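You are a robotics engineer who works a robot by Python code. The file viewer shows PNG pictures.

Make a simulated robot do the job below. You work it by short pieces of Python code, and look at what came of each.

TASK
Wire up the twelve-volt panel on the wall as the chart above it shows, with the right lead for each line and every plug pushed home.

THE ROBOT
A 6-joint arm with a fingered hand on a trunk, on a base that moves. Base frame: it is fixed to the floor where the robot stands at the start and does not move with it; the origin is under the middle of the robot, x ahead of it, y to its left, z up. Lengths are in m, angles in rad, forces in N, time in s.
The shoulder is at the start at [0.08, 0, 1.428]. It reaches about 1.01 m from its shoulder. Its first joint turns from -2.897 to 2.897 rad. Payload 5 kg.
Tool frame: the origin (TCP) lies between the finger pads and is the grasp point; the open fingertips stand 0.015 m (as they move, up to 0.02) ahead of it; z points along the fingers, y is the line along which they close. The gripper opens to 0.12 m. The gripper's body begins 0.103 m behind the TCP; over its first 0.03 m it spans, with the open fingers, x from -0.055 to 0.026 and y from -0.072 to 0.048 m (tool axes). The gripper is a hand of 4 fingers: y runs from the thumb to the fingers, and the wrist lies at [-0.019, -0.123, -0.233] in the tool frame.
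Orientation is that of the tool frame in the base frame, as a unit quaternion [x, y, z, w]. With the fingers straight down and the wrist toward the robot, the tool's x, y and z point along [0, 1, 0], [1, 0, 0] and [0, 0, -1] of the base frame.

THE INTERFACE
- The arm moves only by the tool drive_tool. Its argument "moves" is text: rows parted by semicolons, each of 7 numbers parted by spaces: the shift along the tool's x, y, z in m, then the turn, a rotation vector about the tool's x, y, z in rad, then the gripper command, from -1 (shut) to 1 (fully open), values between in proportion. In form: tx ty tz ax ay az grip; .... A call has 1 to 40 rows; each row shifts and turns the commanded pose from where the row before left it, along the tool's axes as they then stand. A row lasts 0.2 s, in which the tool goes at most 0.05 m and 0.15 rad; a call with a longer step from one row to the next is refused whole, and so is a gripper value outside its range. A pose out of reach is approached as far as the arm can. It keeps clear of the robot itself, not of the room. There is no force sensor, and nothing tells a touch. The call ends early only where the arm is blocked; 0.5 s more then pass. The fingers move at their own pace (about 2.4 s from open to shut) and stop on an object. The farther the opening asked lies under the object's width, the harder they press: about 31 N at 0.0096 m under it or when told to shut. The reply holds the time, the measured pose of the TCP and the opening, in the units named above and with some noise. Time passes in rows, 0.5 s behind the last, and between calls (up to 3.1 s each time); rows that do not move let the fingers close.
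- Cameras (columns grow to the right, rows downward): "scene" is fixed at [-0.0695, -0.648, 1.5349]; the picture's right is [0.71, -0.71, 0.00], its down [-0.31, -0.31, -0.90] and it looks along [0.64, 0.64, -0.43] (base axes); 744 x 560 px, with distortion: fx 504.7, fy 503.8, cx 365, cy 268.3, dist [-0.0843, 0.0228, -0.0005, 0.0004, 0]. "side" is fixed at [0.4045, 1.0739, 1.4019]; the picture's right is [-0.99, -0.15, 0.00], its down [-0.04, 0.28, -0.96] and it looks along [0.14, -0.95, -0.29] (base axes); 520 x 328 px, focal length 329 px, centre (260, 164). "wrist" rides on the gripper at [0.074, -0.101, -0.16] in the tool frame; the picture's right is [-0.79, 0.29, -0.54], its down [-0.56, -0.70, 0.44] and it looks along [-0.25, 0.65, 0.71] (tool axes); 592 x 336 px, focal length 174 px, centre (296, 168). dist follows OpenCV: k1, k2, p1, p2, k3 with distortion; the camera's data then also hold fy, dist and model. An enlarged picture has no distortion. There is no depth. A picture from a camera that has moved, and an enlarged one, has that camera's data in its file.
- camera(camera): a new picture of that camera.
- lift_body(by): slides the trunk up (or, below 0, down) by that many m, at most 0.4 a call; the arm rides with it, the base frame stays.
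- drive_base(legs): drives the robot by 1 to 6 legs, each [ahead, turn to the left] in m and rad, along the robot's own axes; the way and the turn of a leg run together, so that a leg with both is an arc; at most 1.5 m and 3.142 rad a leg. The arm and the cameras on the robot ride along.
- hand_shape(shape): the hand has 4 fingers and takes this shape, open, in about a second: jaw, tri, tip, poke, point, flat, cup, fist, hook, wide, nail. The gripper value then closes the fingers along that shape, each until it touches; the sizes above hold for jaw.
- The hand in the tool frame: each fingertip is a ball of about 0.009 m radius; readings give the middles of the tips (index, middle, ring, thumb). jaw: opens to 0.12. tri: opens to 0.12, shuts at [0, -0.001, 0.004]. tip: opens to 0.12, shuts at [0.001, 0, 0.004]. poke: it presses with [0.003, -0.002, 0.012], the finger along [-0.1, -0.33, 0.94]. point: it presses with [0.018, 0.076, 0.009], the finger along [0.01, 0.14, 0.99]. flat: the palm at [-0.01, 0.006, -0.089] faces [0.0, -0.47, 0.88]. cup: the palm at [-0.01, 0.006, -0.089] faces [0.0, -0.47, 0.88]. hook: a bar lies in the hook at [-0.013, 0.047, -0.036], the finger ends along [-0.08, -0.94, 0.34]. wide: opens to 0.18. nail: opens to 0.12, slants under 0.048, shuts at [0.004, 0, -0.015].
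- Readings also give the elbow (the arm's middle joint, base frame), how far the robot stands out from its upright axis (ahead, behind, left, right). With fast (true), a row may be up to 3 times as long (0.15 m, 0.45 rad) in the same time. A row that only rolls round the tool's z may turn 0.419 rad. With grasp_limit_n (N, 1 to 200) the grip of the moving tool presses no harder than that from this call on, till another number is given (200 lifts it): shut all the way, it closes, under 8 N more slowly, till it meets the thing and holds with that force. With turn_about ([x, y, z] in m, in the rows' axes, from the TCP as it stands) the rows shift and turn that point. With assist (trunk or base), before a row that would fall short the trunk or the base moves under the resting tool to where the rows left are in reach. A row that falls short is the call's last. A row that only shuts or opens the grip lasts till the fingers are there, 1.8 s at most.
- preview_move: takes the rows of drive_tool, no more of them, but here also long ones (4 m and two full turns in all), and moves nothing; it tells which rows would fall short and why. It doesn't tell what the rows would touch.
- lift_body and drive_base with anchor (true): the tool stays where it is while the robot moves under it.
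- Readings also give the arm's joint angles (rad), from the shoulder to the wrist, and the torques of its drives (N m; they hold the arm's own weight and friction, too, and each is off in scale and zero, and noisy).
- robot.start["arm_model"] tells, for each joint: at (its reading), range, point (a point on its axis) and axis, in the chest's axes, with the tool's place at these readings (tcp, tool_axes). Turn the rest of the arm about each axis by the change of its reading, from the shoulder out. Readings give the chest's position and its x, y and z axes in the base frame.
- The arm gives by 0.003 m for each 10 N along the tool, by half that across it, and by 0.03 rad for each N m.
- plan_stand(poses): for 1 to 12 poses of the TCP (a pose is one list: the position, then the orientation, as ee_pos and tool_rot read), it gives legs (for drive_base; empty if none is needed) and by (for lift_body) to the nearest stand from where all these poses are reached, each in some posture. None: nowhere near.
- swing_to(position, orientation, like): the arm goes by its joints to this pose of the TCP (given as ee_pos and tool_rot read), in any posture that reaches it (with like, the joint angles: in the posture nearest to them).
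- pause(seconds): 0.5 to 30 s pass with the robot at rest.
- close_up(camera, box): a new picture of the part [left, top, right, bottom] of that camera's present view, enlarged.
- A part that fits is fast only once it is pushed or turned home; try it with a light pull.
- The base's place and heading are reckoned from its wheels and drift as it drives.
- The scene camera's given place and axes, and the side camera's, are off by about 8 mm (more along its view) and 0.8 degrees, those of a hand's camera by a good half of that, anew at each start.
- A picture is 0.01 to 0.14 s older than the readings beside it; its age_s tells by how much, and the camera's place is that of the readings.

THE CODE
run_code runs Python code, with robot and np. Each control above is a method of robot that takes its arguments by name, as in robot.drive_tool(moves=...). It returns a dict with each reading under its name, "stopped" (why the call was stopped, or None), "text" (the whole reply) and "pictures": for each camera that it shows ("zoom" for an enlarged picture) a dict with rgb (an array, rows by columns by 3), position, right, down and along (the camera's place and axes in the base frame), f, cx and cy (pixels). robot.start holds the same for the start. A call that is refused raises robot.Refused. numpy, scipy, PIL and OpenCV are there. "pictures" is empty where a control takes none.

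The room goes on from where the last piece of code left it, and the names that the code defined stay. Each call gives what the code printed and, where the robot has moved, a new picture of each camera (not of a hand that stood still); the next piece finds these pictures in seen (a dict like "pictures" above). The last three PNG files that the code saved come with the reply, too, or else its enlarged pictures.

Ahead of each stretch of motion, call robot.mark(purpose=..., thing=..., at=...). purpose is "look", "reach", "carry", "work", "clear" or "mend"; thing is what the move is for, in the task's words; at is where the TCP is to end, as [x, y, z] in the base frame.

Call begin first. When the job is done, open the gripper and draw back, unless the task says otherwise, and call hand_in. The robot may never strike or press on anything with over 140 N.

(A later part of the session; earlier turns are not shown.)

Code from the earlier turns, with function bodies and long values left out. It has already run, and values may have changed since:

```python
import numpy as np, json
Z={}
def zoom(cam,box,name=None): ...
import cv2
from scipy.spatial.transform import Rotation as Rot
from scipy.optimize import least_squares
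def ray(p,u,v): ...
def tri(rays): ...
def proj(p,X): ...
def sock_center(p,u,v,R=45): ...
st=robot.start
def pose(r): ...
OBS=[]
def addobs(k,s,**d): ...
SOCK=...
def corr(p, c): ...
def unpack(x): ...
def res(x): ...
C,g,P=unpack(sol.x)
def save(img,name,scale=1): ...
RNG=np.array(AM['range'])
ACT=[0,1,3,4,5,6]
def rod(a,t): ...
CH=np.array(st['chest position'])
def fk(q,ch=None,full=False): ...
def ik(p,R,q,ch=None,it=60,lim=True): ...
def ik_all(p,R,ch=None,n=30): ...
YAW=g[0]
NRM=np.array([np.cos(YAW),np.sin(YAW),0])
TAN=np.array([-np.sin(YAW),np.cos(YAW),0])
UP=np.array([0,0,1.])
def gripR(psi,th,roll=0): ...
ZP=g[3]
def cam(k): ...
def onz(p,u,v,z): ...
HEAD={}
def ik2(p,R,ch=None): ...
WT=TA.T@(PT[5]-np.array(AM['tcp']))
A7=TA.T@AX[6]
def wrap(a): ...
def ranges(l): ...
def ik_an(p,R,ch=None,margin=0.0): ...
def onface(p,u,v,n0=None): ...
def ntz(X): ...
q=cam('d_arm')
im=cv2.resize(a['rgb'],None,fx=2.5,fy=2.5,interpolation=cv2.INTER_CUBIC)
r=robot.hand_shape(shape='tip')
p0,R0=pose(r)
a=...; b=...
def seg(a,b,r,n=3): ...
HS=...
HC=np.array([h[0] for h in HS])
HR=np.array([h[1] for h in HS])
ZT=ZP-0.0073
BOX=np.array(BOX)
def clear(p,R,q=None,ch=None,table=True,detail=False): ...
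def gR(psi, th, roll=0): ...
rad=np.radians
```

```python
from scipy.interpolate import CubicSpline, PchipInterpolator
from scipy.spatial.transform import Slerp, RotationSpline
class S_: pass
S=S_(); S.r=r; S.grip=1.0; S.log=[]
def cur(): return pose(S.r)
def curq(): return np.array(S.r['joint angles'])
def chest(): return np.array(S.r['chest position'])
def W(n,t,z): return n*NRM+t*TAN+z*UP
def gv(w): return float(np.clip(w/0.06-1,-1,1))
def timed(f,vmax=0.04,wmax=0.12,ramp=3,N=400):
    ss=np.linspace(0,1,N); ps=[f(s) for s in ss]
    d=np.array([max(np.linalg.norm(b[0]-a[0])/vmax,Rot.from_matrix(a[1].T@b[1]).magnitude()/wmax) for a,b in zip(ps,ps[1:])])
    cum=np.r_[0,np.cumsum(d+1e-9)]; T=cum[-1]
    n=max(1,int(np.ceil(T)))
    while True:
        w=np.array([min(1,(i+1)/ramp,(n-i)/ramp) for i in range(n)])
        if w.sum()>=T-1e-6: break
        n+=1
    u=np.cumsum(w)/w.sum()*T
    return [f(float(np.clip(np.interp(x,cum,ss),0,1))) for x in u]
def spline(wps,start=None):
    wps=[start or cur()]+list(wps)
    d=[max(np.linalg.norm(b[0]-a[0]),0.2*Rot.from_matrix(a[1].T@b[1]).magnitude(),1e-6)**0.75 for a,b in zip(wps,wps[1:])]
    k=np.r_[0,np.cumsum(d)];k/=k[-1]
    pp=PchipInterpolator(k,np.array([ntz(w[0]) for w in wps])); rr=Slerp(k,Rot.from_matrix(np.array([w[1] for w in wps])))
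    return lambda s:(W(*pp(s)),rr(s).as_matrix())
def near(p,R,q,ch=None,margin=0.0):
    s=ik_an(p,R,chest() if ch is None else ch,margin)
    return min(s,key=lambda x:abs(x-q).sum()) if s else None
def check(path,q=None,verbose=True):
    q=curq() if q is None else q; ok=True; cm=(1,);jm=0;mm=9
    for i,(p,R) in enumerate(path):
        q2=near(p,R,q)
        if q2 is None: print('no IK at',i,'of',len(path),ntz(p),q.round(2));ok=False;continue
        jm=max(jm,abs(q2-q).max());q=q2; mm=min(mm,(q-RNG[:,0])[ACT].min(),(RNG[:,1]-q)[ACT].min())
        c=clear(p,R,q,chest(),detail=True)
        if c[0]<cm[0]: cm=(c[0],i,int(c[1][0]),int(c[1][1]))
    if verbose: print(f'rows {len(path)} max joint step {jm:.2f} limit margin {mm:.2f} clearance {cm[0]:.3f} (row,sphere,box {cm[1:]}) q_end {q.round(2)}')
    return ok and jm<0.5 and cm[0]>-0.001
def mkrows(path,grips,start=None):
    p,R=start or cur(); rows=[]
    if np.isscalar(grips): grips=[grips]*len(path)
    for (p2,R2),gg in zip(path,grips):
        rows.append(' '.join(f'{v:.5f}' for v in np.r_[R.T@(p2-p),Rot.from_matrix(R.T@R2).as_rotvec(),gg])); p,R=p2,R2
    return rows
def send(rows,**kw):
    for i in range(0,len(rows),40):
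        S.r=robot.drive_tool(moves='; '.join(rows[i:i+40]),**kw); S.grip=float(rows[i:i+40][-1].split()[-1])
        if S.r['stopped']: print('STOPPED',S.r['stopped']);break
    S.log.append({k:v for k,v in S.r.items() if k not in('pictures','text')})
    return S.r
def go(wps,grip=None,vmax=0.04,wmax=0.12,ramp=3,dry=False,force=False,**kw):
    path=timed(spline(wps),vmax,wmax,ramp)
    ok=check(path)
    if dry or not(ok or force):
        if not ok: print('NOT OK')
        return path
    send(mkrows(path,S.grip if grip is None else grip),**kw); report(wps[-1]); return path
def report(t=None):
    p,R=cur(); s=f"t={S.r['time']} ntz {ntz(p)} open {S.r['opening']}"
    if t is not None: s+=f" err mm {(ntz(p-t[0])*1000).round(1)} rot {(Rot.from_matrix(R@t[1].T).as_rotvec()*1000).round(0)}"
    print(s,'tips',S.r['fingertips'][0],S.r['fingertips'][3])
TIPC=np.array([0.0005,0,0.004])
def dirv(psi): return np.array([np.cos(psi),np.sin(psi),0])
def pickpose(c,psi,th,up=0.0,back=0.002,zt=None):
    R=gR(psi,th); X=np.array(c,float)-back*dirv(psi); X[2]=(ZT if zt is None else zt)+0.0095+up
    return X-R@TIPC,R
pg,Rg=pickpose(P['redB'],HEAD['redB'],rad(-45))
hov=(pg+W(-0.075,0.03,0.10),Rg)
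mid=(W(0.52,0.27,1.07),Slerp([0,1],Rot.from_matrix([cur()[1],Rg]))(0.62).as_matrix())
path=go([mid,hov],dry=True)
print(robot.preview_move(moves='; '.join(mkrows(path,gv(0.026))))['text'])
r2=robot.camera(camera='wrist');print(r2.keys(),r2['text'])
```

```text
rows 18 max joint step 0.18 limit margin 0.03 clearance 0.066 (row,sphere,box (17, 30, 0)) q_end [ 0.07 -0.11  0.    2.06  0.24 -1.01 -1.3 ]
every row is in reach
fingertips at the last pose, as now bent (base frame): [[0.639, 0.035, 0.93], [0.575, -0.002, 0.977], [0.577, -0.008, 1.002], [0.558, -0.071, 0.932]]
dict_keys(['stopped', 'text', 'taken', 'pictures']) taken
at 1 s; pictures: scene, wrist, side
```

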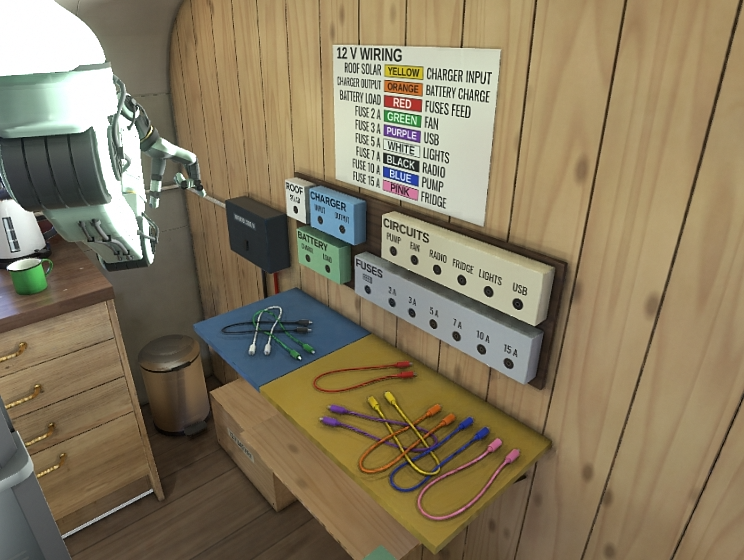

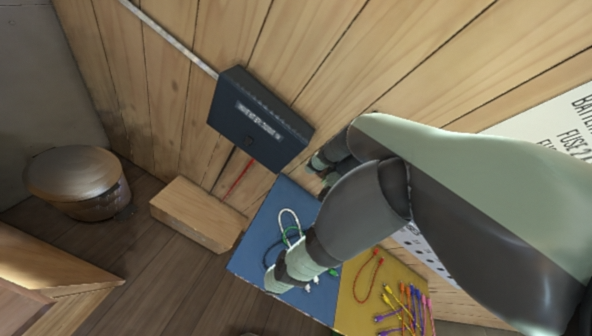

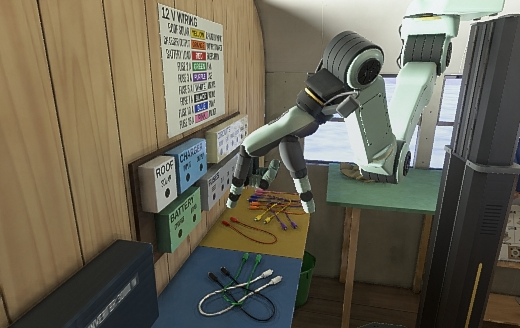

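```python
robot.mark(purpose='reach',thing='red lead, first plug',at=pg.round(3).tolist())
go([mid],grip=gv(0.026));
print(S.r['text'])
w=S.r['pictures']['wrist'];print({k:v for k,v in w.items() if k!='rgb'})
for n in SOCK: print(n,proj(w,P[n]).round())
```

```text
rows 11 max joint step 0.12 limit margin 0.04 clearance 0.128 (row,sphere,box (10, 30, 3)) q_end [-0.69  0.21  0.    2.23 -0.46 -1.67 -0.28]
t=3.6 ntz [0.5182 0.2698 1.0662] open 0.0249 err mm [-1.8 -0.2 -3.8] rot [ 5.  4. -6.] tips [0.0012, 0.0217, 0.0056] [0.0007, -0.0232, 0.004]
time: 3.6
ee_pos: [0.535, 0.2347, 1.0662]
tool_rot: [0.473, 0.847, -0.077, 0.231]
opening: 0.0249
shape: tip
fingertips: [[0.0012, 0.0217, 0.0056], [-0.0108, -0.0039, -0.0555], [-0.0328, -0.0088, -0.0645], [0.0007, -0.0232, 0.004]]
joint angles: [-0.686, 0.204, 0.0, 2.231, -0.463, -1.663, -0.269]
joint torques: [0.0, 14.75, 0.71, 8.42, -0.63, 1.67, 0.26]
elbow: [0.1755, 0.0737, 1.0366]
joints allow a turn about the tool's z of: [1.396, -0.698]
trunk travel left (down, up): [-0.707, 0.133]
robot x, y, heading: [0.0015, 0.0034, -0.003]
stands out: [0.582, 0.296, 0.338, 0.338]
chest position: [0.0008, -0.0004, 1.4292]
chest axes: [[1.0, 0.0, -0.0001], [0.0, 1.0, 0.0], [0.0001, 0.0, 1.0]]
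Traceback (most recent call last):
  File "code19", line 4, in <module>
    w=S.r['pictures']['wrist'];print({k:v for k,v in w.items() if k!='rgb'})
      ~~~~~~~~~~~~~~~^^^^^^^^^
KeyError: 'wrist'
at 4 s; pictures: scene, wrist, side
```

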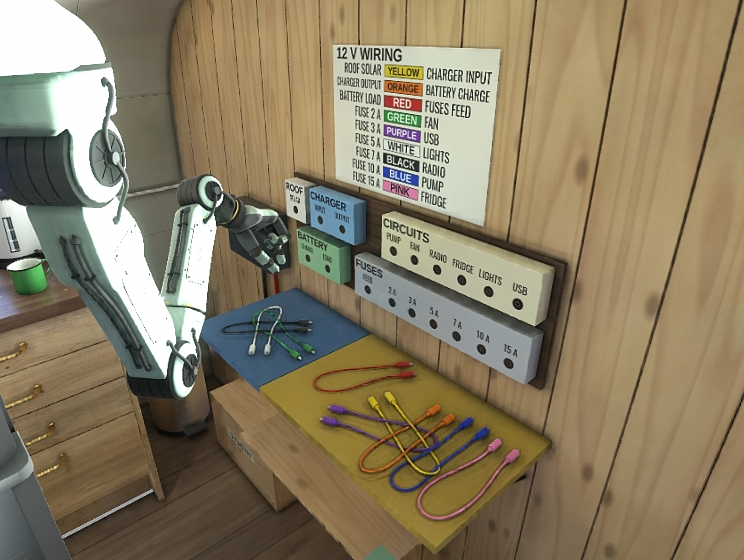

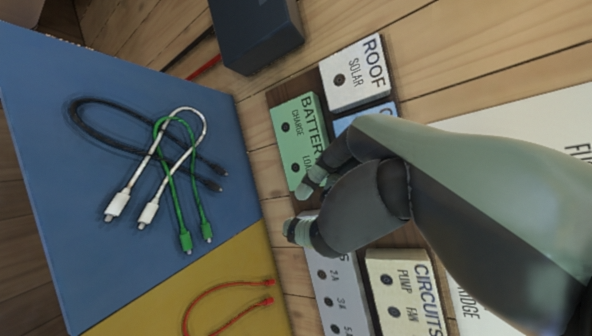

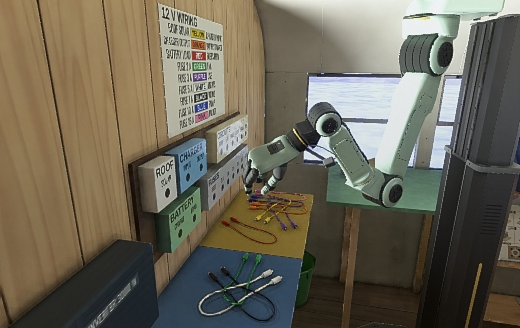

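```python
def camB(p):
    B=np.array([p['right'],p['down'],p['along']]).T;U,_,V=np.linalg.svd(B);return U@V
w0=st['pictures']['wrist'];ps,Rs=pose(st)
MR=Rs.T@camB(w0);MP=Rs.T@(w0['position']-ps);print(MP,MR.T)
def toolpose(p):
    R=camB(p)@MR.T; return p['position']-R@MP,R
w=seen['wrist'];print(toolpose(w)[0],cur()[0],fk(curq(),chest())[0])
def wzoom_at(X,name=None,half=50,cam_='wrist',base=None):
    base=base or robot.camera(camera=cam_)['pictures'][cam_]
    H,Wd=base['rgb'].shape[:2]
    u,v=proj(corr(base,C['w' if cam_=='wrist' else 's' if cam_=='scene' else 'd']),X)
    hw=half;hh=half*H/Wd
    u=np.clip(u,hw,Wd-hw);v=np.clip(v,hh,H-hh)
    return zoom(cam_,[int(round(u-hw)),int(round(v-hh)),int(round(u+hw)),int(round(v+hh))],name)
zoom('wrist',[260,65,460,178],'w1_a');zoom('wrist',[290,235,470,336],'w1_b');zoom('wrist',[255,165,355,255],'w1_c')
for k in ('w1_a','w1_b','w1_c'): print(toolpose(Z[k])[0],Z[k]['f'],[ (n,proj(cam(k),P[n]).round().tolist()) for n in SOCK if 0<proj(cam(k),P[n])[0]<592 and 0<proj(cam(k),P[n])[1]<336])
```

```text
[ 0.073  -0.1014 -0.1592] [[-0.7898  0.2887 -0.5412]
 [-0.5595 -0.7008  0.4426]
 [-0.2515  0.6523  0.715 ]]
[0.5353 0.2356 1.0669] [0.535  0.2347 1.0662] [0.5364 0.2341 1.069 ]
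[0.5353 0.2356 1.0669] 513.8 [('solar', [238.0, 47.0]), ('cin', [279.0, 224.0]), ('charge', [79.0, 185.0]), ('load', [108.0, 304.0])]
[0.5353 0.2356 1.0669] 570.9 [('pump', [318.0, 150.0]), ('fan', [343.0, 255.0]), ('feed', [77.0, 12.0]), ('f2', [106.0, 133.0]), ('f3', [128.0, 222.0]), ('f5', [150.0, 311.0])]
[0.5353 0.2356 1.0669] 648.1 [('cout', [521.0, 83.0]), ('load', [264.0, 9.0]), ('feed', [327.0, 271.0])]
at 4 s; pictures: 040_zoom.png, 041_zoom.png, 042_zoom.png
```

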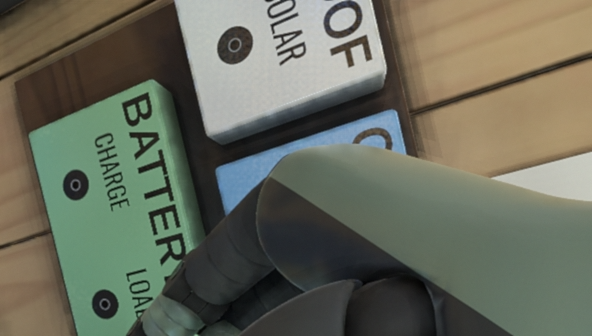

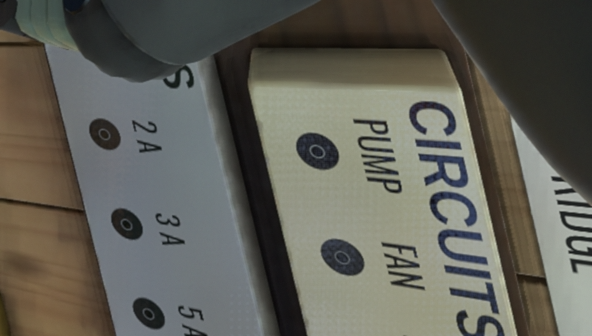

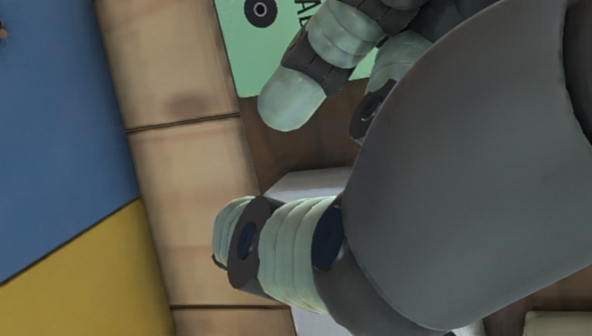

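```python
def sock_fit(p,X,thr=0.5):
    """find socket disc near predicted place; returns centre corrected for perspective"""
    ang=np.linspace(0,2*np.pi,72,endpoint=False)
    RS=S.RS
    c0=proj(p,X); ring=np.array([proj(p,X+RS*(np.cos(a)*TAN+np.sin(a)*UP)) for a in ang])
    H,Wd=p['rgb'].shape[:2]
    if ring.min()<3 or ring[:,0].max()>Wd-3 or ring[:,1].max()>H-3: return None
    gimg=cv2.GaussianBlur(p['rgb'].astype(np.float32).max(2),(0,0),0.8)
    from scipy.ndimage import map_coordinates
    def samp(pts): return map_coordinates(gimg,[pts[...,1]-.5,pts[...,0]-.5],order=1,mode='nearest')
    V=ring-c0; rad_=np.linalg.norm(V,axis=1).max()
    rr=np.arange(-int(rad_*0.9),int(rad_*0.9)+1,max(1,int(rad_/20)))
    offs=np.stack(np.meshgrid(rr,rr),-1).reshape(-1,2)
    a=samp(c0+offs[:,None]+V[None]*1.15);b=samp(c0+offs[:,None]+V[None]*0.85)
    sc=np.clip((a-b)/(a+b+10),-0.1,0.3).mean(1); c=c0+offs[sc.argmax()]
    if sc.max()<0.15: return None
    fr=np.linspace(0.72,1.28,57)
    prof=samp(c+fr[None,:,None]*V[:,None,:])
    lo=prof[:,:10].mean(1);hi=prof[:,-10:].mean(1);good=(hi>lo*1.4+5)
    if good.sum()<40: return None
    frac=np.clip((hi[:,None]-prof)/(hi-lo+1e-6)[:,None],0,1).mean(1); e=0.72+0.56*frac
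    E=c+e[:,None]*V
    A=np.linalg.lstsq(np.c_[np.cos(ang),np.sin(ang)],V-V.mean(0),rcond=None)[0]; Ai=np.linalg.inv(A)
    f=lambda x:(np.linalg.norm((E[good]-x[:2]-V.mean(0))@Ai,axis=1)-x[2])
    s=least_squares(f,np.r_[c,1],loss='cauchy',f_scale=0.015)
    if (abs(s.fun)<0.03).sum()<45: return None
    return s.x[:2],s.x[2],np.median(abs(s.fun))
S.RS=0.0115
for k in ('w1_a','w1_b','s_p2','d_p1'):
    for n in SOCK:
        o=sock_fit(cam(k),P[n])
        if o: print(k,n,o[0]-proj(cam(k),P[n]),round(o[1]*S.RS,5),round(o[2],4))
print(proj(cam('w1_c'),toolpose(Z['w1_c'])[0]+toolpose(Z['w1_c'])[1]@np.array(S.r['fingertips'][0])))
```

```text
w1_a solar [-2.7302 -1.3468] 0.01092 0.0026
w1_a charge [-2.8366 -0.2528] 0.01088 0.005
w1_a load [-2.5463  0.283 ] 0.01084 0.0054
w1_b pump [-0.8459  1.6315] 0.01101 0.0063
w1_b fan [-0.5029  2.0607] 0.011 0.0053
w1_b f2 [-1.531   1.7548] 0.01104 0.005
w1_b f3 [-1.4158  1.9624] 0.01097 0.0065
w1_b f5 [-1.0298  2.2886] 0.01094 0.0042
s_p2 pump [0.0426 0.0703] 0.01105 0.0031
s_p2 fan [-0.1407 -0.0209] 0.01099 0.0012
s_p2 radio [-0.1121 -0.1023] 0.01105 0.0029
s_p2 feed [-0.0361 -0.0065] 0.01107 0.0029
s_p2 f2 [-0.0111 -0.0708] 0.01108 0.0032
s_p2 f3 [-0.0969 -0.0878] 0.01107 0.0022
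d_p1 solar [0.1569 0.0657] 0.01096 0.0037
d_p1 cin [ 0.0449 -0.1223] 0.01097 0.0036
d_p1 cout [-0.0281 -0.1842] 0.01098 0.0023
d_p1 feed [ 0.0008 -0.1164] 0.011 0.0052
[286.4079 105.1634]
at 4 s; pictures: none, as the robot has not moved
```

```python
S.RS=0.011
S.nv=0
def strip(p): return {k:v for k,v in p.items() if k!='rgb'}
VIEW={}   # zoom key -> wrist view id
for k in ('w0_y','w0_s'): VIEW[k]=0
S.used=set()
def collect(names=None,verbose=True):
    base=robot.camera(camera='wrist')['pictures']['wrist']; S.nv+=1; out=[]
    bc=corr(base,C['w'])
    for n in names or SOCK:
        if n in S.used: continue
        d=P[n]-bc['position']
        if d@bc['along']<0.05 or np.linalg.norm(d)>0.55 or (d@NRM)/np.linalg.norm(d)<0.25: continue
        u,v=proj(bc,P[n])
        if not(8<u<584 and 8<v<328): continue
        k=f'w{S.nv}_{n}'; p=wzoom_at(P[n],k,base=base)
        o=sock_fit(cam(k),P[n])
        if o and abs(o[1]-1)<0.05:
            OBS.append((k,n,o[0],0.4));VIEW[k]=S.nv
            out.append((n,((o[0]-proj(cam(k),P[n]))/p['f']*(d@bc['along'])*1000).round(1).tolist()))
        Z[k]=strip(Z[k])
    if verbose: print('view',S.nv,out)
    return base
b=collect()
TIPOBS=[]
def tipfit(p,tool_pt,r=0.009,a0=100,a1=260):
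    pass
TIPOBS.append(('w1_c',np.array(S.r['fingertips'][0]),np.array([287.5,103.5])))
S.poses=[(strip(b),S.r['ee_pos'],S.r['tool_rot'])]
go([hov]);
b=collect()
S.poses.append((strip(b),S.r['ee_pos'],S.r['tool_rot']))
print(toolpose(b)[0],cur()[0])
wzoom_at(P['redB'],'wred',half=50);wzoom_at(P['yelB'],'wyel',half=70);wzoom_at(P['oraB'],'wora',half=70);
```

```text
view 1 [('solar', [-1.7, -0.9]), ('pump', [-0.5, 0.9]), ('fan', [-0.3, 1.2]), ('charge', [-2.1, -0.2]), ('load', [-1.8, 0.2]), ('f2', [-1.1, 1.2]), ('f3', [-1.0, 1.4])]
rows 10 max joint step 0.17 limit margin 0.31 clearance 0.066 (row,sphere,box (9, 30, 0)) q_end [ 0.07 -0.11  0.    2.06  0.24 -1.01 -1.3 ]
t=6.0 ntz [0.6029 0.0253 0.9372] open 0.0254 err mm [ 4.5 -0.   3.2] rot [-6. -5.  7.] tips [0.0012, 0.0217, 0.0056] [0.0007, -0.0232, 0.004]
view 2 [('cin', [-0.7, 0.4]), ('cout', [-0.4, 0.5]), ('radio', [0.2, 2.7]), ('charge', [-1.3, 0.4]), ('load', [-1.3, 0.5]), ('f5', [-1.1, 2.3])]
[ 0.6024 -0.0148  0.9385] [ 0.6032 -0.0149  0.9372]
at 6 s; pictures: scene, wrist, side, 068_zoom.png, 070_zoom.png, 072_zoom.png
```

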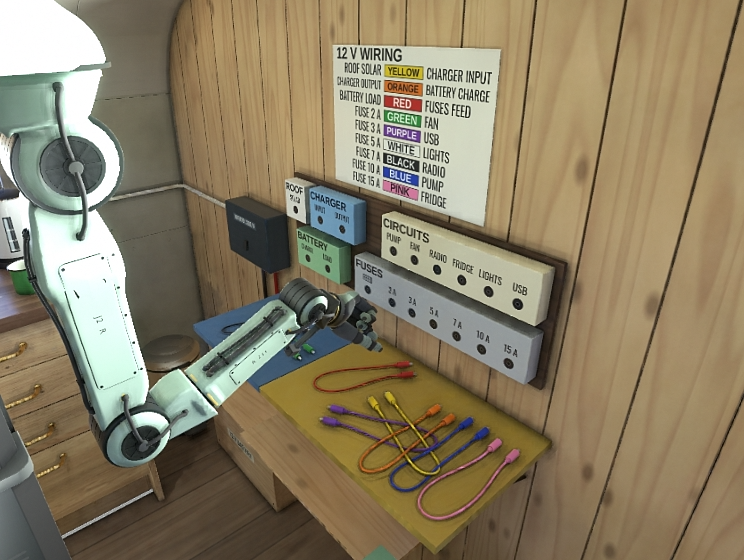

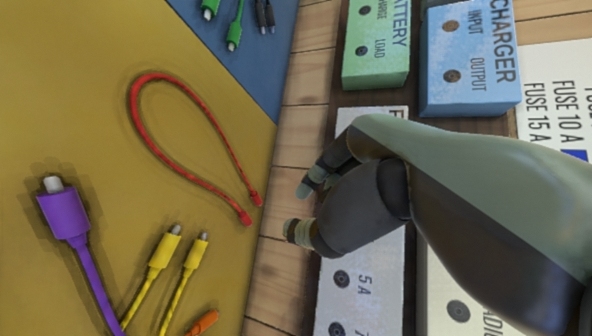

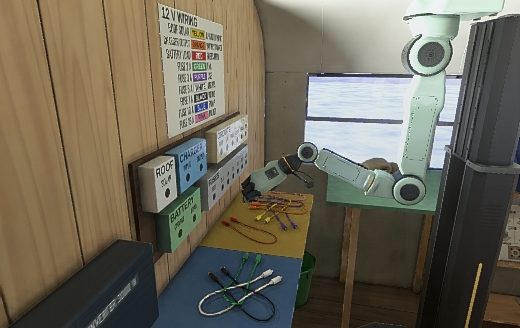

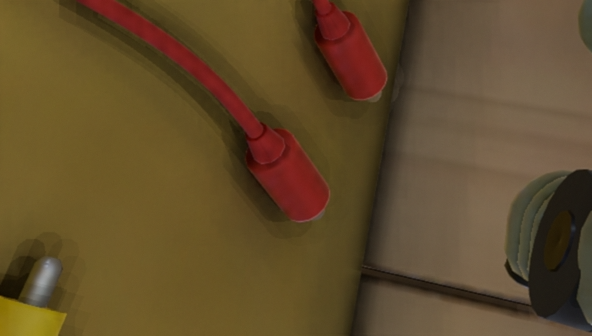

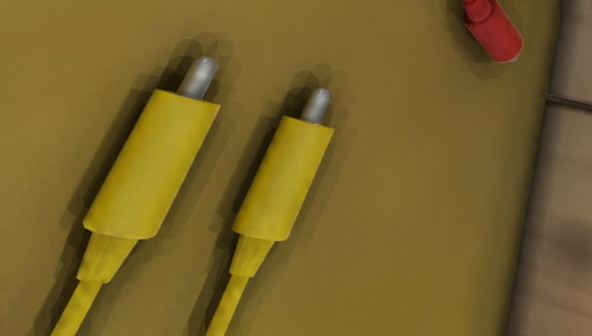

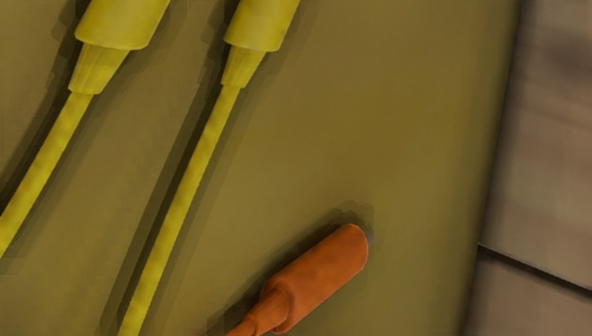

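```python
for pp,e,qq in S.poses:
    R=Rot.from_quat(qq).as_matrix(); print(R.T@(pp['position']-np.array(e)), Rot.from_matrix(R.T@camB(pp)@MR.T).as_rotvec())
print(toolpose(seen['wrist'])[0], seen['wrist']['age_s'])
print(S.r['text'])
S.r=robot.pause(seconds=0.6);print(S.r['text']);report(hov)
b=robot.camera(camera='wrist')['pictures']['wrist'];R=cur()[1];print(R.T@(b['position']-cur()[0]),toolpose(b)[0])
```

```text
[ 0.0737 -0.1013 -0.1594] [-0.0033 -0.0038 -0.0016]
[ 0.0727 -0.1017 -0.1607] [-0.0001  0.0004  0.0012]
[ 0.6024 -0.0148  0.9385] 0.03
time: 6.0
ee_pos: [0.6032, -0.0149, 0.9372]
tool_rot: [0.287, 0.877, -0.121, 0.367]
opening: 0.0254
shape: tip
fingertips: [[0.0012, 0.0217, 0.0056], [-0.0108, -0.0039, -0.0555], [-0.0328, -0.0088, -0.0645], [0.0007, -0.0232, 0.004]]
joint angles: [0.072, -0.096, 0.0, 2.066, 0.244, -1.023, -1.309]
joint torques: [0.35, 10.04, 0.97, 10.83, 0.43, 1.94, 0.29]
elbow: [0.0779, 0.001, 1.0192]
joints allow a turn about the tool's z of: [0.524, -1.571]
trunk travel left (down, up): [-0.707, 0.133]
robot x, y, heading: [0.0015, 0.0034, -0.003]
stands out: [0.637, 0.296, 0.338, 0.338]
chest position: [0.0008, -0.0004, 1.4292]
chest axes: [[1.0, 0.0, -0.0001], [0.0, 1.0, 0.0], [0.0001, 0.0, 1.0]]
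time: 6.6
ee_pos: [0.6032, -0.015, 0.9371]
tool_rot: [0.287, 0.877, -0.121, 0.367]
opening: 0.0254
shape: tip
fingertips: [[0.0012, 0.0217, 0.0056], [-0.0108, -0.0039, -0.0555], [-0.0328, -0.0088, -0.0645], [0.0007, -0.0232, 0.004]]
joint angles: [0.072, -0.096, 0.0, 2.065, 0.241, -1.023, -1.307]
joint torques: [0.47, 10.91, 1.06, 10.56, 0.46, 1.86, 0.24]
elbow: [0.0779, 0.001, 1.0192]
trunk travel left (down, up): [-0.707, 0.133]
robot x, y, heading: [0.0015, 0.0034, -0.003]
stands out: [0.637, 0.296, 0.338, 0.338]
chest position: [0.0007, -0.0004, 1.4292]
chest axes: [[1.0, 0.0, 0.0], [0.0, 1.0, 0.0], [0.0, 0.0, 1.0]]
t=6.6 ntz [0.6029 0.0252 0.9371] open 0.0254 err mm [ 4.5 -0.1  3.1] rot [-6. -5.  7.] tips [0.0012, 0.0217, 0.0056] [0.0007, -0.0232, 0.004]
[ 0.0731 -0.1013 -0.1591] [ 0.6033 -0.015   0.9371]
at 7 s; pictures: scene, wrist, side
```

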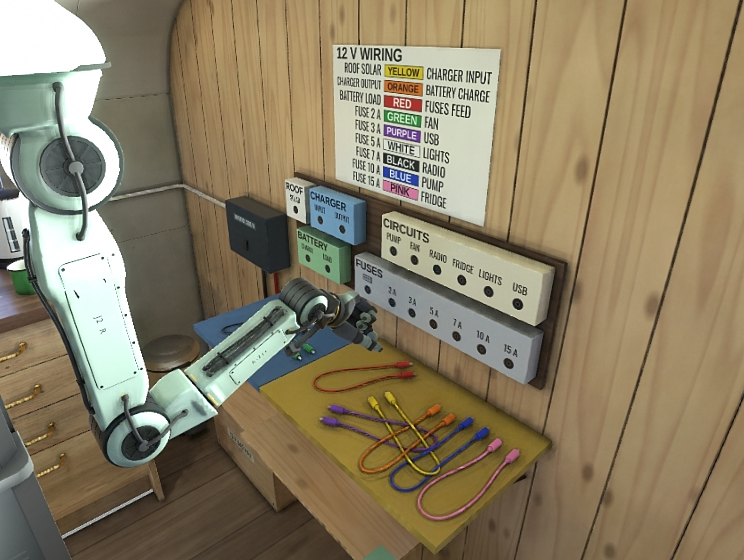

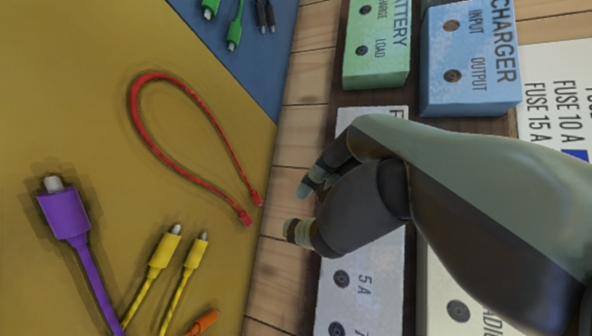

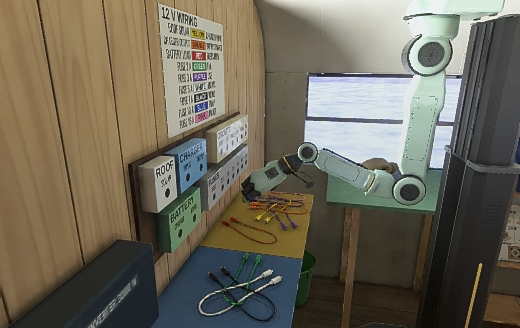

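```python
from scipy.ndimage import map_coordinates, gaussian_filter1d
from scipy.spatial import ConvexHull
PG=dict(R=0.0068,L=0.029,pinL=0.008,pinR=0.0024,srL=0.010,sr0=0.0046,sr1=0.003)
def projN(p,X):
    d=np.atleast_2d(X)-p['position']; z=d@p['along']
    if 'dist' in p: return np.array([proj(p,x) for x in np.atleast_2d(X)])
    return np.c_[p['cx']+p['f']*(d@p['right'])/z,p['cy']+p['f']*(d@p['down'])/z]
def frame(d):
    d=d/np.linalg.norm(d); a=np.cross(UP,d) if abs(d[2])<0.95 else np.cross(TAN,d); a/=np.linalg.norm(a); return np.array([d,a,np.cross(d,a)]).T
def parts(G):
    h=G['L']/2
    return [('body',[(-h,G['R']-0.0007),(-h+0.0007,G['R']),(h-0.0005,G['R']),(h,G['R']-0.0005)]),('sr',[(-h-G['srL'],G['sr1']),(-h,G['sr0'])]),
            ('pin',[(h,G['pinR']),(h+G['pinL']-G['pinR'],G['pinR']),(h+G['pinL']-0.5*G['pinR'],0.866*G['pinR']),(h+G['pinL']-0.13*G['pinR'],0.5*G['pinR'])]),
            ('cab',[(-h-G['srL']-0.02,0.002),(-h-G['srL'],0.002)])]
ANG=np.linspace(0,2*np.pi,40,endpoint=False)
def verts(G): return [np.vstack([np.c_[np.full(40,s),r*np.cos(ANG),r*np.sin(ANG)] for s,r in pr]) for _,pr in parts(G)]
def contour(p,c,d,G):
    F=frame(d);Vs=verts(G);uvs=[projN(p,c+V@F.T) for V in Vs];hs=[ConvexHull(u) for u in uvs];out=[]
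    pxmm=p['f']/((c-p['position'])@p['along'])/1000
    for i in range(3):
        u=uvs[i];vi=hs[i].vertices;acc=0
        for a,b in zip(vi,np.roll(vi,-1)):
            e=u[b]-u[a];l=np.linalg.norm(e)
            if l<1e-6: continue
            nr=np.array([e[1],-e[0]])/l; stp=0.8*pxmm; x=stp-acc
            while x<l:
                w=x/l;pt=u[a]+e*w
                if all((hs[j].equations[:,:2]@pt+hs[j].equations[:,2]).max()>0.7*pxmm for j in range(4) if j!=i): out.append((i,a,b,w,pt,nr))
                x+=stp
            acc=l-(x-stp)
    return out,pxmm
def feat(rgb):
    x=np.log(cv2.GaussianBlur(rgb.astype(np.float32),(0,0),0.8)+12); l=x.mean(2,keepdims=True)
    return np.concatenate([x-l,l],2)
def classify(col,f):
    r,g_,b,l=f.T; rg=r-g_; gb=g_-b; L=np.exp(l)-12
    return {'red':(rg>0.6)&(gb<0.35),'ora':(rg>0.35)&(gb>0.3),'yel':(gb>0.7)&(rg<0.3)&(rg>-0.1),'gre':(rg<-0.4)&(gb>0.3),'blu':(gb<-0.45)&(rg<0.1),'pur':(rg>0.2)&(gb<-0.4),
            'pin':(rg>0.2)&(gb<-0.03)&(gb>-0.45),'whi':(abs(rg)<0.15)&(abs(gb)<0.25)&(L>60),'bla':(abs(rg)<0.25)&(abs(gb)<0.3)&(L<75)}[col]
def edges(p,col,c,d,G,srch):
    if '_f' not in p: p['_f']=feat(p['rgb'])
    con,pxmm=contour(p,c,d,G); H,Wd=p['rgb'].shape[:2]
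    if not con: return [],pxmm
    sp=max(2.5,srch*pxmm); ss=np.arange(-sp-3,sp+3.01,0.5); out=[]
    pts=np.array([k[4] for k in con])[:,None]+ss[None,:,None]*np.array([k[5] for k in con])[:,None]
    F=np.stack([map_coordinates(p['_f'][...,j],[pts[...,1]-.5,pts[...,0]-.5],order=1,mode='nearest') for j in range(4)],-1)
    D=gaussian_filter1d(F,1.5,axis=1,order=1)*2
    lw=0.8 if col in('whi','bla','yel') else 0.3
    for k,f,dd,pt in zip(con,F,D,pts):
        if pt.min()<1 or pt[:,0].max()>Wd-1 or pt[:,1].max()>H-1: continue
        if k[0]==2:
            m=np.sqrt((dd[:,:3]**2).sum(1)+(0.5*dd[:,3])**2); ins=(abs(f[:,:3]).max(1)<0.2)
        else:
            dl=dd[:,3] if col!='yel' else np.minimum(dd[:,3],0)
            m=np.sqrt((dd[:,:3]**2).sum(1)+(lw*dl)**2); ins=classify(col,f)
        m=m*np.roll(ins,5); m[:6]=0;m[-6:]=0
        sc=m*np.exp(-0.5*(ss/sp)**2); j=sc.argmax()
        if m[j]<0.025 or m[j-1]==0 and m[j+1]==0: continue
        w=np.maximum(m[j-2:j+3]-0.5*m[j],0); s=(w*ss[j-2:j+3]).sum()/w.sum()
        out.append(k+(k[4]+s*k[5],))
    return out,pxmm
def fitplug(views,col,c,d,free_dims=False,prior=None,srchs=(3,2,1.2,0.7,0.5),shift=(),show=None,usepin=True):
    """views: corrected cameras with rgb. shift: indices of views allowed a free 2D offset. prior(c,d)->residuals"""
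    c=np.array(c,float);d=np.array(d,float)/np.linalg.norm(d);G=dict(PG);offs=np.zeros((len(views),2));keys=['R','L','pinL','pinR','srL','sr0','sr1'] if free_dims else []
    views=[dict(v) for v in views]
    for sr in srchs:
        E=[edges(v,col,c,d,G,sr) for v in views]
        if not usepin: E=[([k for k in e if k[0]!=2],m) for e,m in E]
        F0=frame(d)
        def un(x):
            G2=dict(G);G2.update({k:G[k]+x[5+2*len(views)+i]*1e-3 for i,k in enumerate(keys)})
            d2=d+F0[:,1]*x[3]*.03+F0[:,2]*x[4]*.03
            return c+x[:3]*1e-3,d2/np.linalg.norm(d2),G2,x[5:5+2*len(views)].reshape(-1,2)
        IDX=[(np.array([k[0] for k in e]),np.array([k[1] for k in e]),np.array([k[2] for k in e]),np.array([k[3] for k in e]),np.array([k[5] for k in e]),np.array([k[6] for k in e])) if e else None for e,_ in E]
        def f(x):
            c2,d2,G2,o=un(x);F=frame(d2);Vs=verts(G2);st_=np.r_[0,np.cumsum([len(V) for V in Vs])];VV=np.vstack(Vs);out=[]
            for j,(v,I,(e,pm)) in enumerate(zip(views,IDX,E)):
                if I is None: continue
                X=VV[st_[I[0]]+I[1]]*(1-I[3][:,None])+VV[st_[I[0]]+I[2]]*I[3][:,None]
                out.append(((projN(v,c2+X@F.T)+o[j]*pm-I[5])*I[4]).sum(1)/max(0.6,0.15*pm)*0.5)
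            return np.concatenate(out) if out else np.zeros(0),c2,d2,o
        def ff(x):
            r_,c2,d2,o=f(x); k=0.4*max(1,sr*1.5); r_=np.sign(r_)*k*np.sqrt(np.log1p((r_/k)**2))
            return np.r_[r_,np.concatenate([(offs[j]+o[j])/(2.0 if j in shift else 0.05) for j in range(len(views))]),x*0.02,prior(c2,d2) if prior else []]
        s=least_squares(ff,np.zeros(5+2*len(views)+len(keys)),diff_step=None,method='lm')
        c,d,G,o=un(s.x);offs+=o
        for v,oo,(e,pm) in zip(views,o,E): v['cx']+=oo[0]*pm;v['cy']+=oo[1]*pm
    sd=np.sqrt(np.diag(np.linalg.inv(s.jac.T@s.jac)))
    if show:
        tiles=[]
        for v,(e,pm) in zip(views,E):
            uv=projN(v,c)[0];h=int(32*pm);sc=400/(2*h)
            M=np.array([[sc,0,200-(uv[0]-.5)*sc],[0,sc,200-(uv[1]-.5)*sc]]);im=cv2.warpAffine(v['rgb'],M,(400,400),flags=cv2.INTER_CUBIC)
            for k in contour(v,c,d,G)[0]: cv2.circle(im,tuple(((k[4]-uv)*sc+200).round().astype(int).tolist()),1,(0,255,255),-1)
            tiles.append(im)
        if show is True: S.tiles=tiles
        else: save(np.hstack(tiles),show)
    return dict(c=c,d=d,G=G,n=[len(e) for e,_ in E],sd=sd[:5],offs=offs)
zoom('side',[205,195,292,250],'d_y6');zoom('scene',[330,345,454,438],'s_y6b')
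wzoom_at(P['redB'],'wred');wzoom_at((P['yelB']+P['yelA'])/2,'wyel',half=60)
for n,ks in (('yelA',['wyel','s_y6b','d_y6']),('yelB',['wyel','s_y6b','d_y6']),('redB',['wred','s_y6b','d_y6'])):
    o=fitplug([cam(k) for k in ks],n[:3],P[n],dirv(HEAD[n]),free_dims=True,shift=(2,),show=n+'.png')
    print(n,o['c'],o['c']-P[n],o['d'],{k:round(v*1000,2) for k,v in o['G'].items()},o['n'],o['offs'])
```

```text
yelA [ 0.5474 -0.068   0.825 ] [ 0.0001 -0.0024 -0.004 ] [0.3604 0.9328 0.0018] {'R': np.float64(7.11), 'L': np.float64(27.55), 'pinL': np.float64(9.47), 'pinR': np.float64(1.9), 'srL': np.float64(9.53), 'sr0': np.float64(4.68), 'sr1': np.float64(3.04)} [157, 79, 76] [[-0.0183 -0.0065]
 [ 0.0137 -0.0164]
 [-0.8275 -2.3218]]
yelB [ 0.5989 -0.0604  0.8205] [ 0.0136  0.0197 -0.0084] [ 0.4926  0.8523 -0.1761] {'R': np.float64(6.77), 'L': np.float64(-8.69), 'pinL': np.float64(10.84), 'pinR': np.float64(1.92), 'srL': np.float64(40.37), 'sr0': np.float64(14.32), 'sr1': np.float64(7.06)} [11, 26, 30] [[-0.0027 -0.0019]
 [ 0.0022 -0.0016]
 [ 0.7791 -2.4757]]
redB [ 0.6699 -0.0561  0.833 ] [-0.0053 -0.0039  0.0047] [ 0.8127 -0.5827  0.0031] {'R': np.float64(6.46), 'L': np.float64(28.32), 'pinL': np.float64(6.88), 'pinR': np.float64(2.8), 'srL': np.float64(8.16), 'sr0': np.float64(4.19), 'sr1': np.float64(2.97)} [47, 111, 56] [[-0.0163  0.0087]
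 [-0.0012 -0.0193]
 [-5.95    5.6769]]
at 7 s; pictures: yelA.png, yelB.png, redB.png
```

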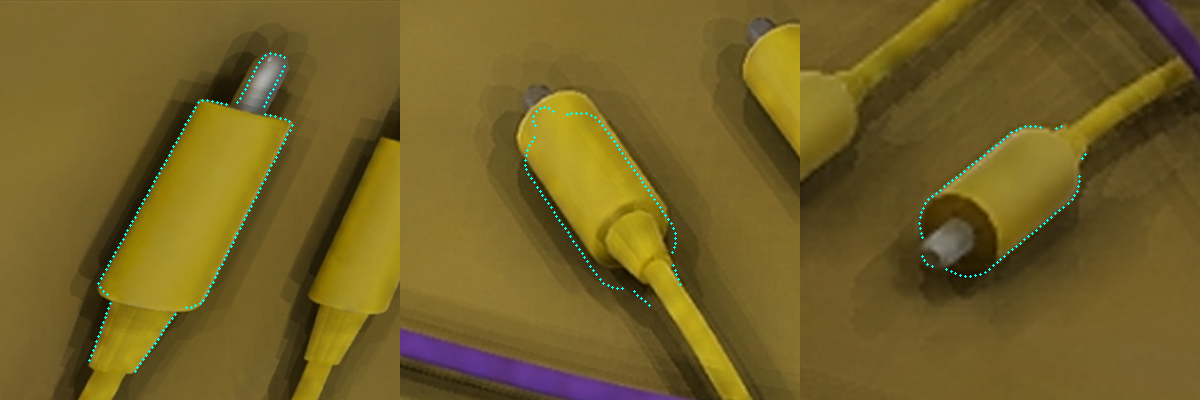

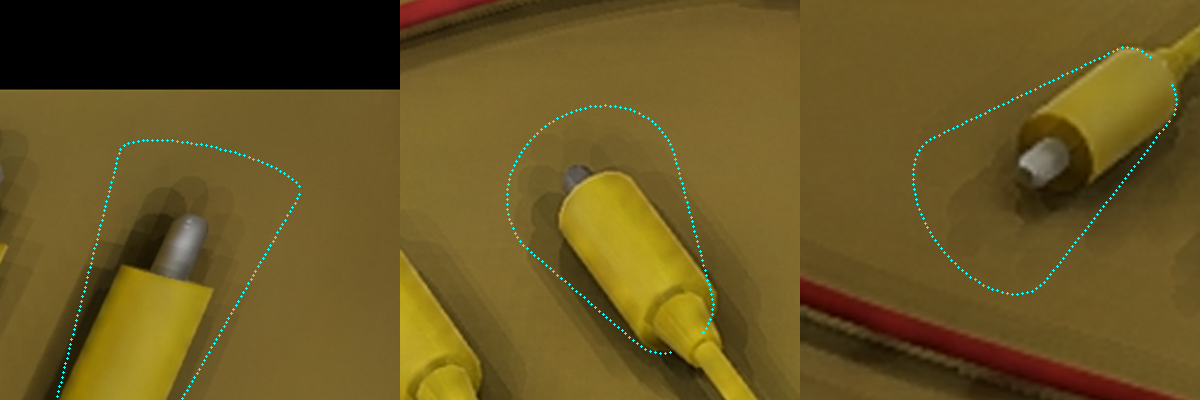

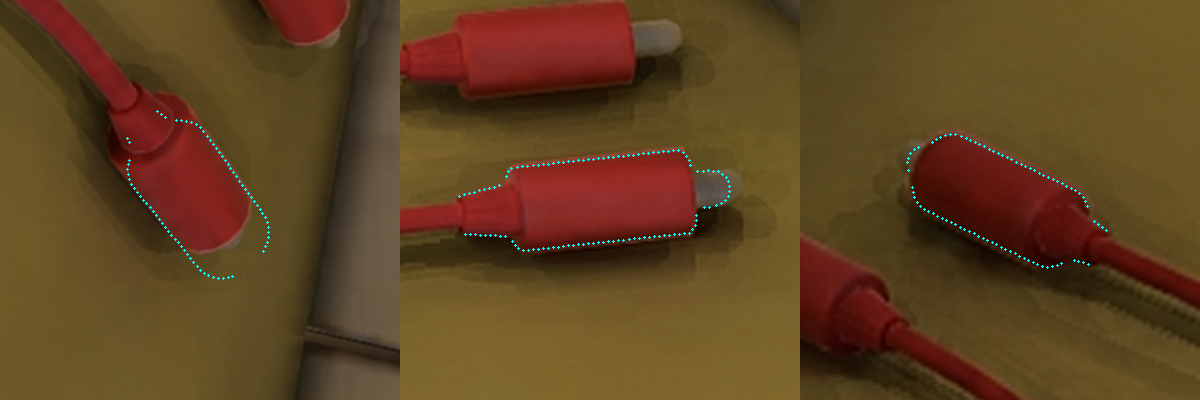

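```python
PG.update(R=0.007,L=0.028,pinL=0.0093,pinR=0.0023,srL=0.0095,sr0=0.0046,sr1=0.003)
def coarse(p,col,c,d,rng_mm=8,ret=False):
    if '_f' not in p: p['_f']=feat(p['rgb'])
    con,pm=contour(p,c,d,PG); con=[k for k in con if k[0]<2]
    pts=np.array([k[4] for k in con]);nr=np.array([k[5] for k in con]);H,Wd=p['rgb'].shape[:2]
    if '_m' not in p or p.get('_mc')!=col: p['_m']=classify(col,p['_f'].reshape(-1,4)).reshape(H,Wd);p['_mc']=col
    rr=np.arange(-rng_mm,rng_mm+.01,0.5)*pm; offs=np.stack(np.meshgrid(rr,rr),-1).reshape(-1,2)
    def at(A,x): 
        x=(x[None]+offs[:,None]).astype(int); return A[np.clip(x[...,1],0,H-1),np.clip(x[...,0],0,Wd-1)]
    a=at(p['_f'],pts-0.9*pm*nr);b=at(p['_f'],pts+0.9*pm*nr);df=a-b
    lw=0.8 if col in('whi','bla','yel') else 0.3
    m=np.sqrt((df[...,:3]**2).sum(-1)+(lw*(np.maximum(df[...,3],0) if col in('yel','whi') else df[...,3]))**2)
    sc=(np.minimum(m,0.45)*at(p['_m'],pts-0.9*pm*nr)).mean(1); j=sc.argmax()
    return (offs[j],sc[j]) if ret else offs[j]
def fit1(p,col,c,d,rng_mm=8,show=True,flat=True):
    """single view, plug held at its height"""
    uv=projN(p,c)[0]+coarse(p,col,c,d,rng_mm); o,dd=ray(p,*uv); c0=o+dd*np.linalg.norm(c-o)
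    pr=lambda c2,d2:[(np.linalg.norm(c2-o)-np.linalg.norm(c0-o))/0.002,d2[2]/0.01 if flat else 0,*((d2-d)/0.1)]
    f=fitplug([p],col,c0,d,prior=pr,srchs=(1.5,1,0.6,0.5),show=show); f['uv']=projN(p,f['c'])[0]; return f
def grid(tiles,name,nc=5,sz=240):
    t=[cv2.resize(x,(sz,sz),interpolation=cv2.INTER_AREA) for x in tiles]
    while len(t)%nc: t.append(t[0]*0)
    save(np.vstack([np.hstack(t[i:i+nc]) for i in range(0,len(t),nc)]),name)
S.nv+=1;b=robot.camera(camera='wrist')['pictures']['wrist']
for n in ['greA','blaB','oraA','purA']: wzoom_at(P[n],'w3'+n,half=50 if n!='purA' else 80,base=b)
for k in ['wred','wyel','w3greA','w3blaB','w3oraA','w3purA']: VIEW[k]=S.nv
zoom('side',[200,250,287,305],'d_b6')
jobs=[('s_y6b',['redA','redB','yelA','yelB']),('s_y1',['purA','purB']),('s_y2',['oraA','oraB','bluA','bluB','pinA','pinB']),('s_blue6',['whiA','whiB','greA','greB','blaA','blaB']),
('d_y6',['redA','redB','yelA','yelB']),('d_y',['purA','purB']),('d_b6',['greA','greB','whiA','whiB','blaA','blaB']),('wred',['redA','redB']),('wyel',['yelA','yelB']),('w3greA',['greA','greB']),('w3oraA',['oraA']),('w3purA',['purA'])]
tiles=[];FITS=[]
for k,ns in jobs:
    for n in ns:
        try:
            f=fit1(cam(k),n[:3],P[n],dirv(HEAD[n]),12 if k=='w3purA' else 7);t=S.tiles[0];cv2.putText(t,k+' '+n,(5,30),0,1,(255,255,255),2);tiles.append(t);FITS.append((k,n,f))
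        except Exception as e: print(k,n,e)
grid(tiles,'a.png',8,190)
```

```text
at 7 s; pictures: a.png
```

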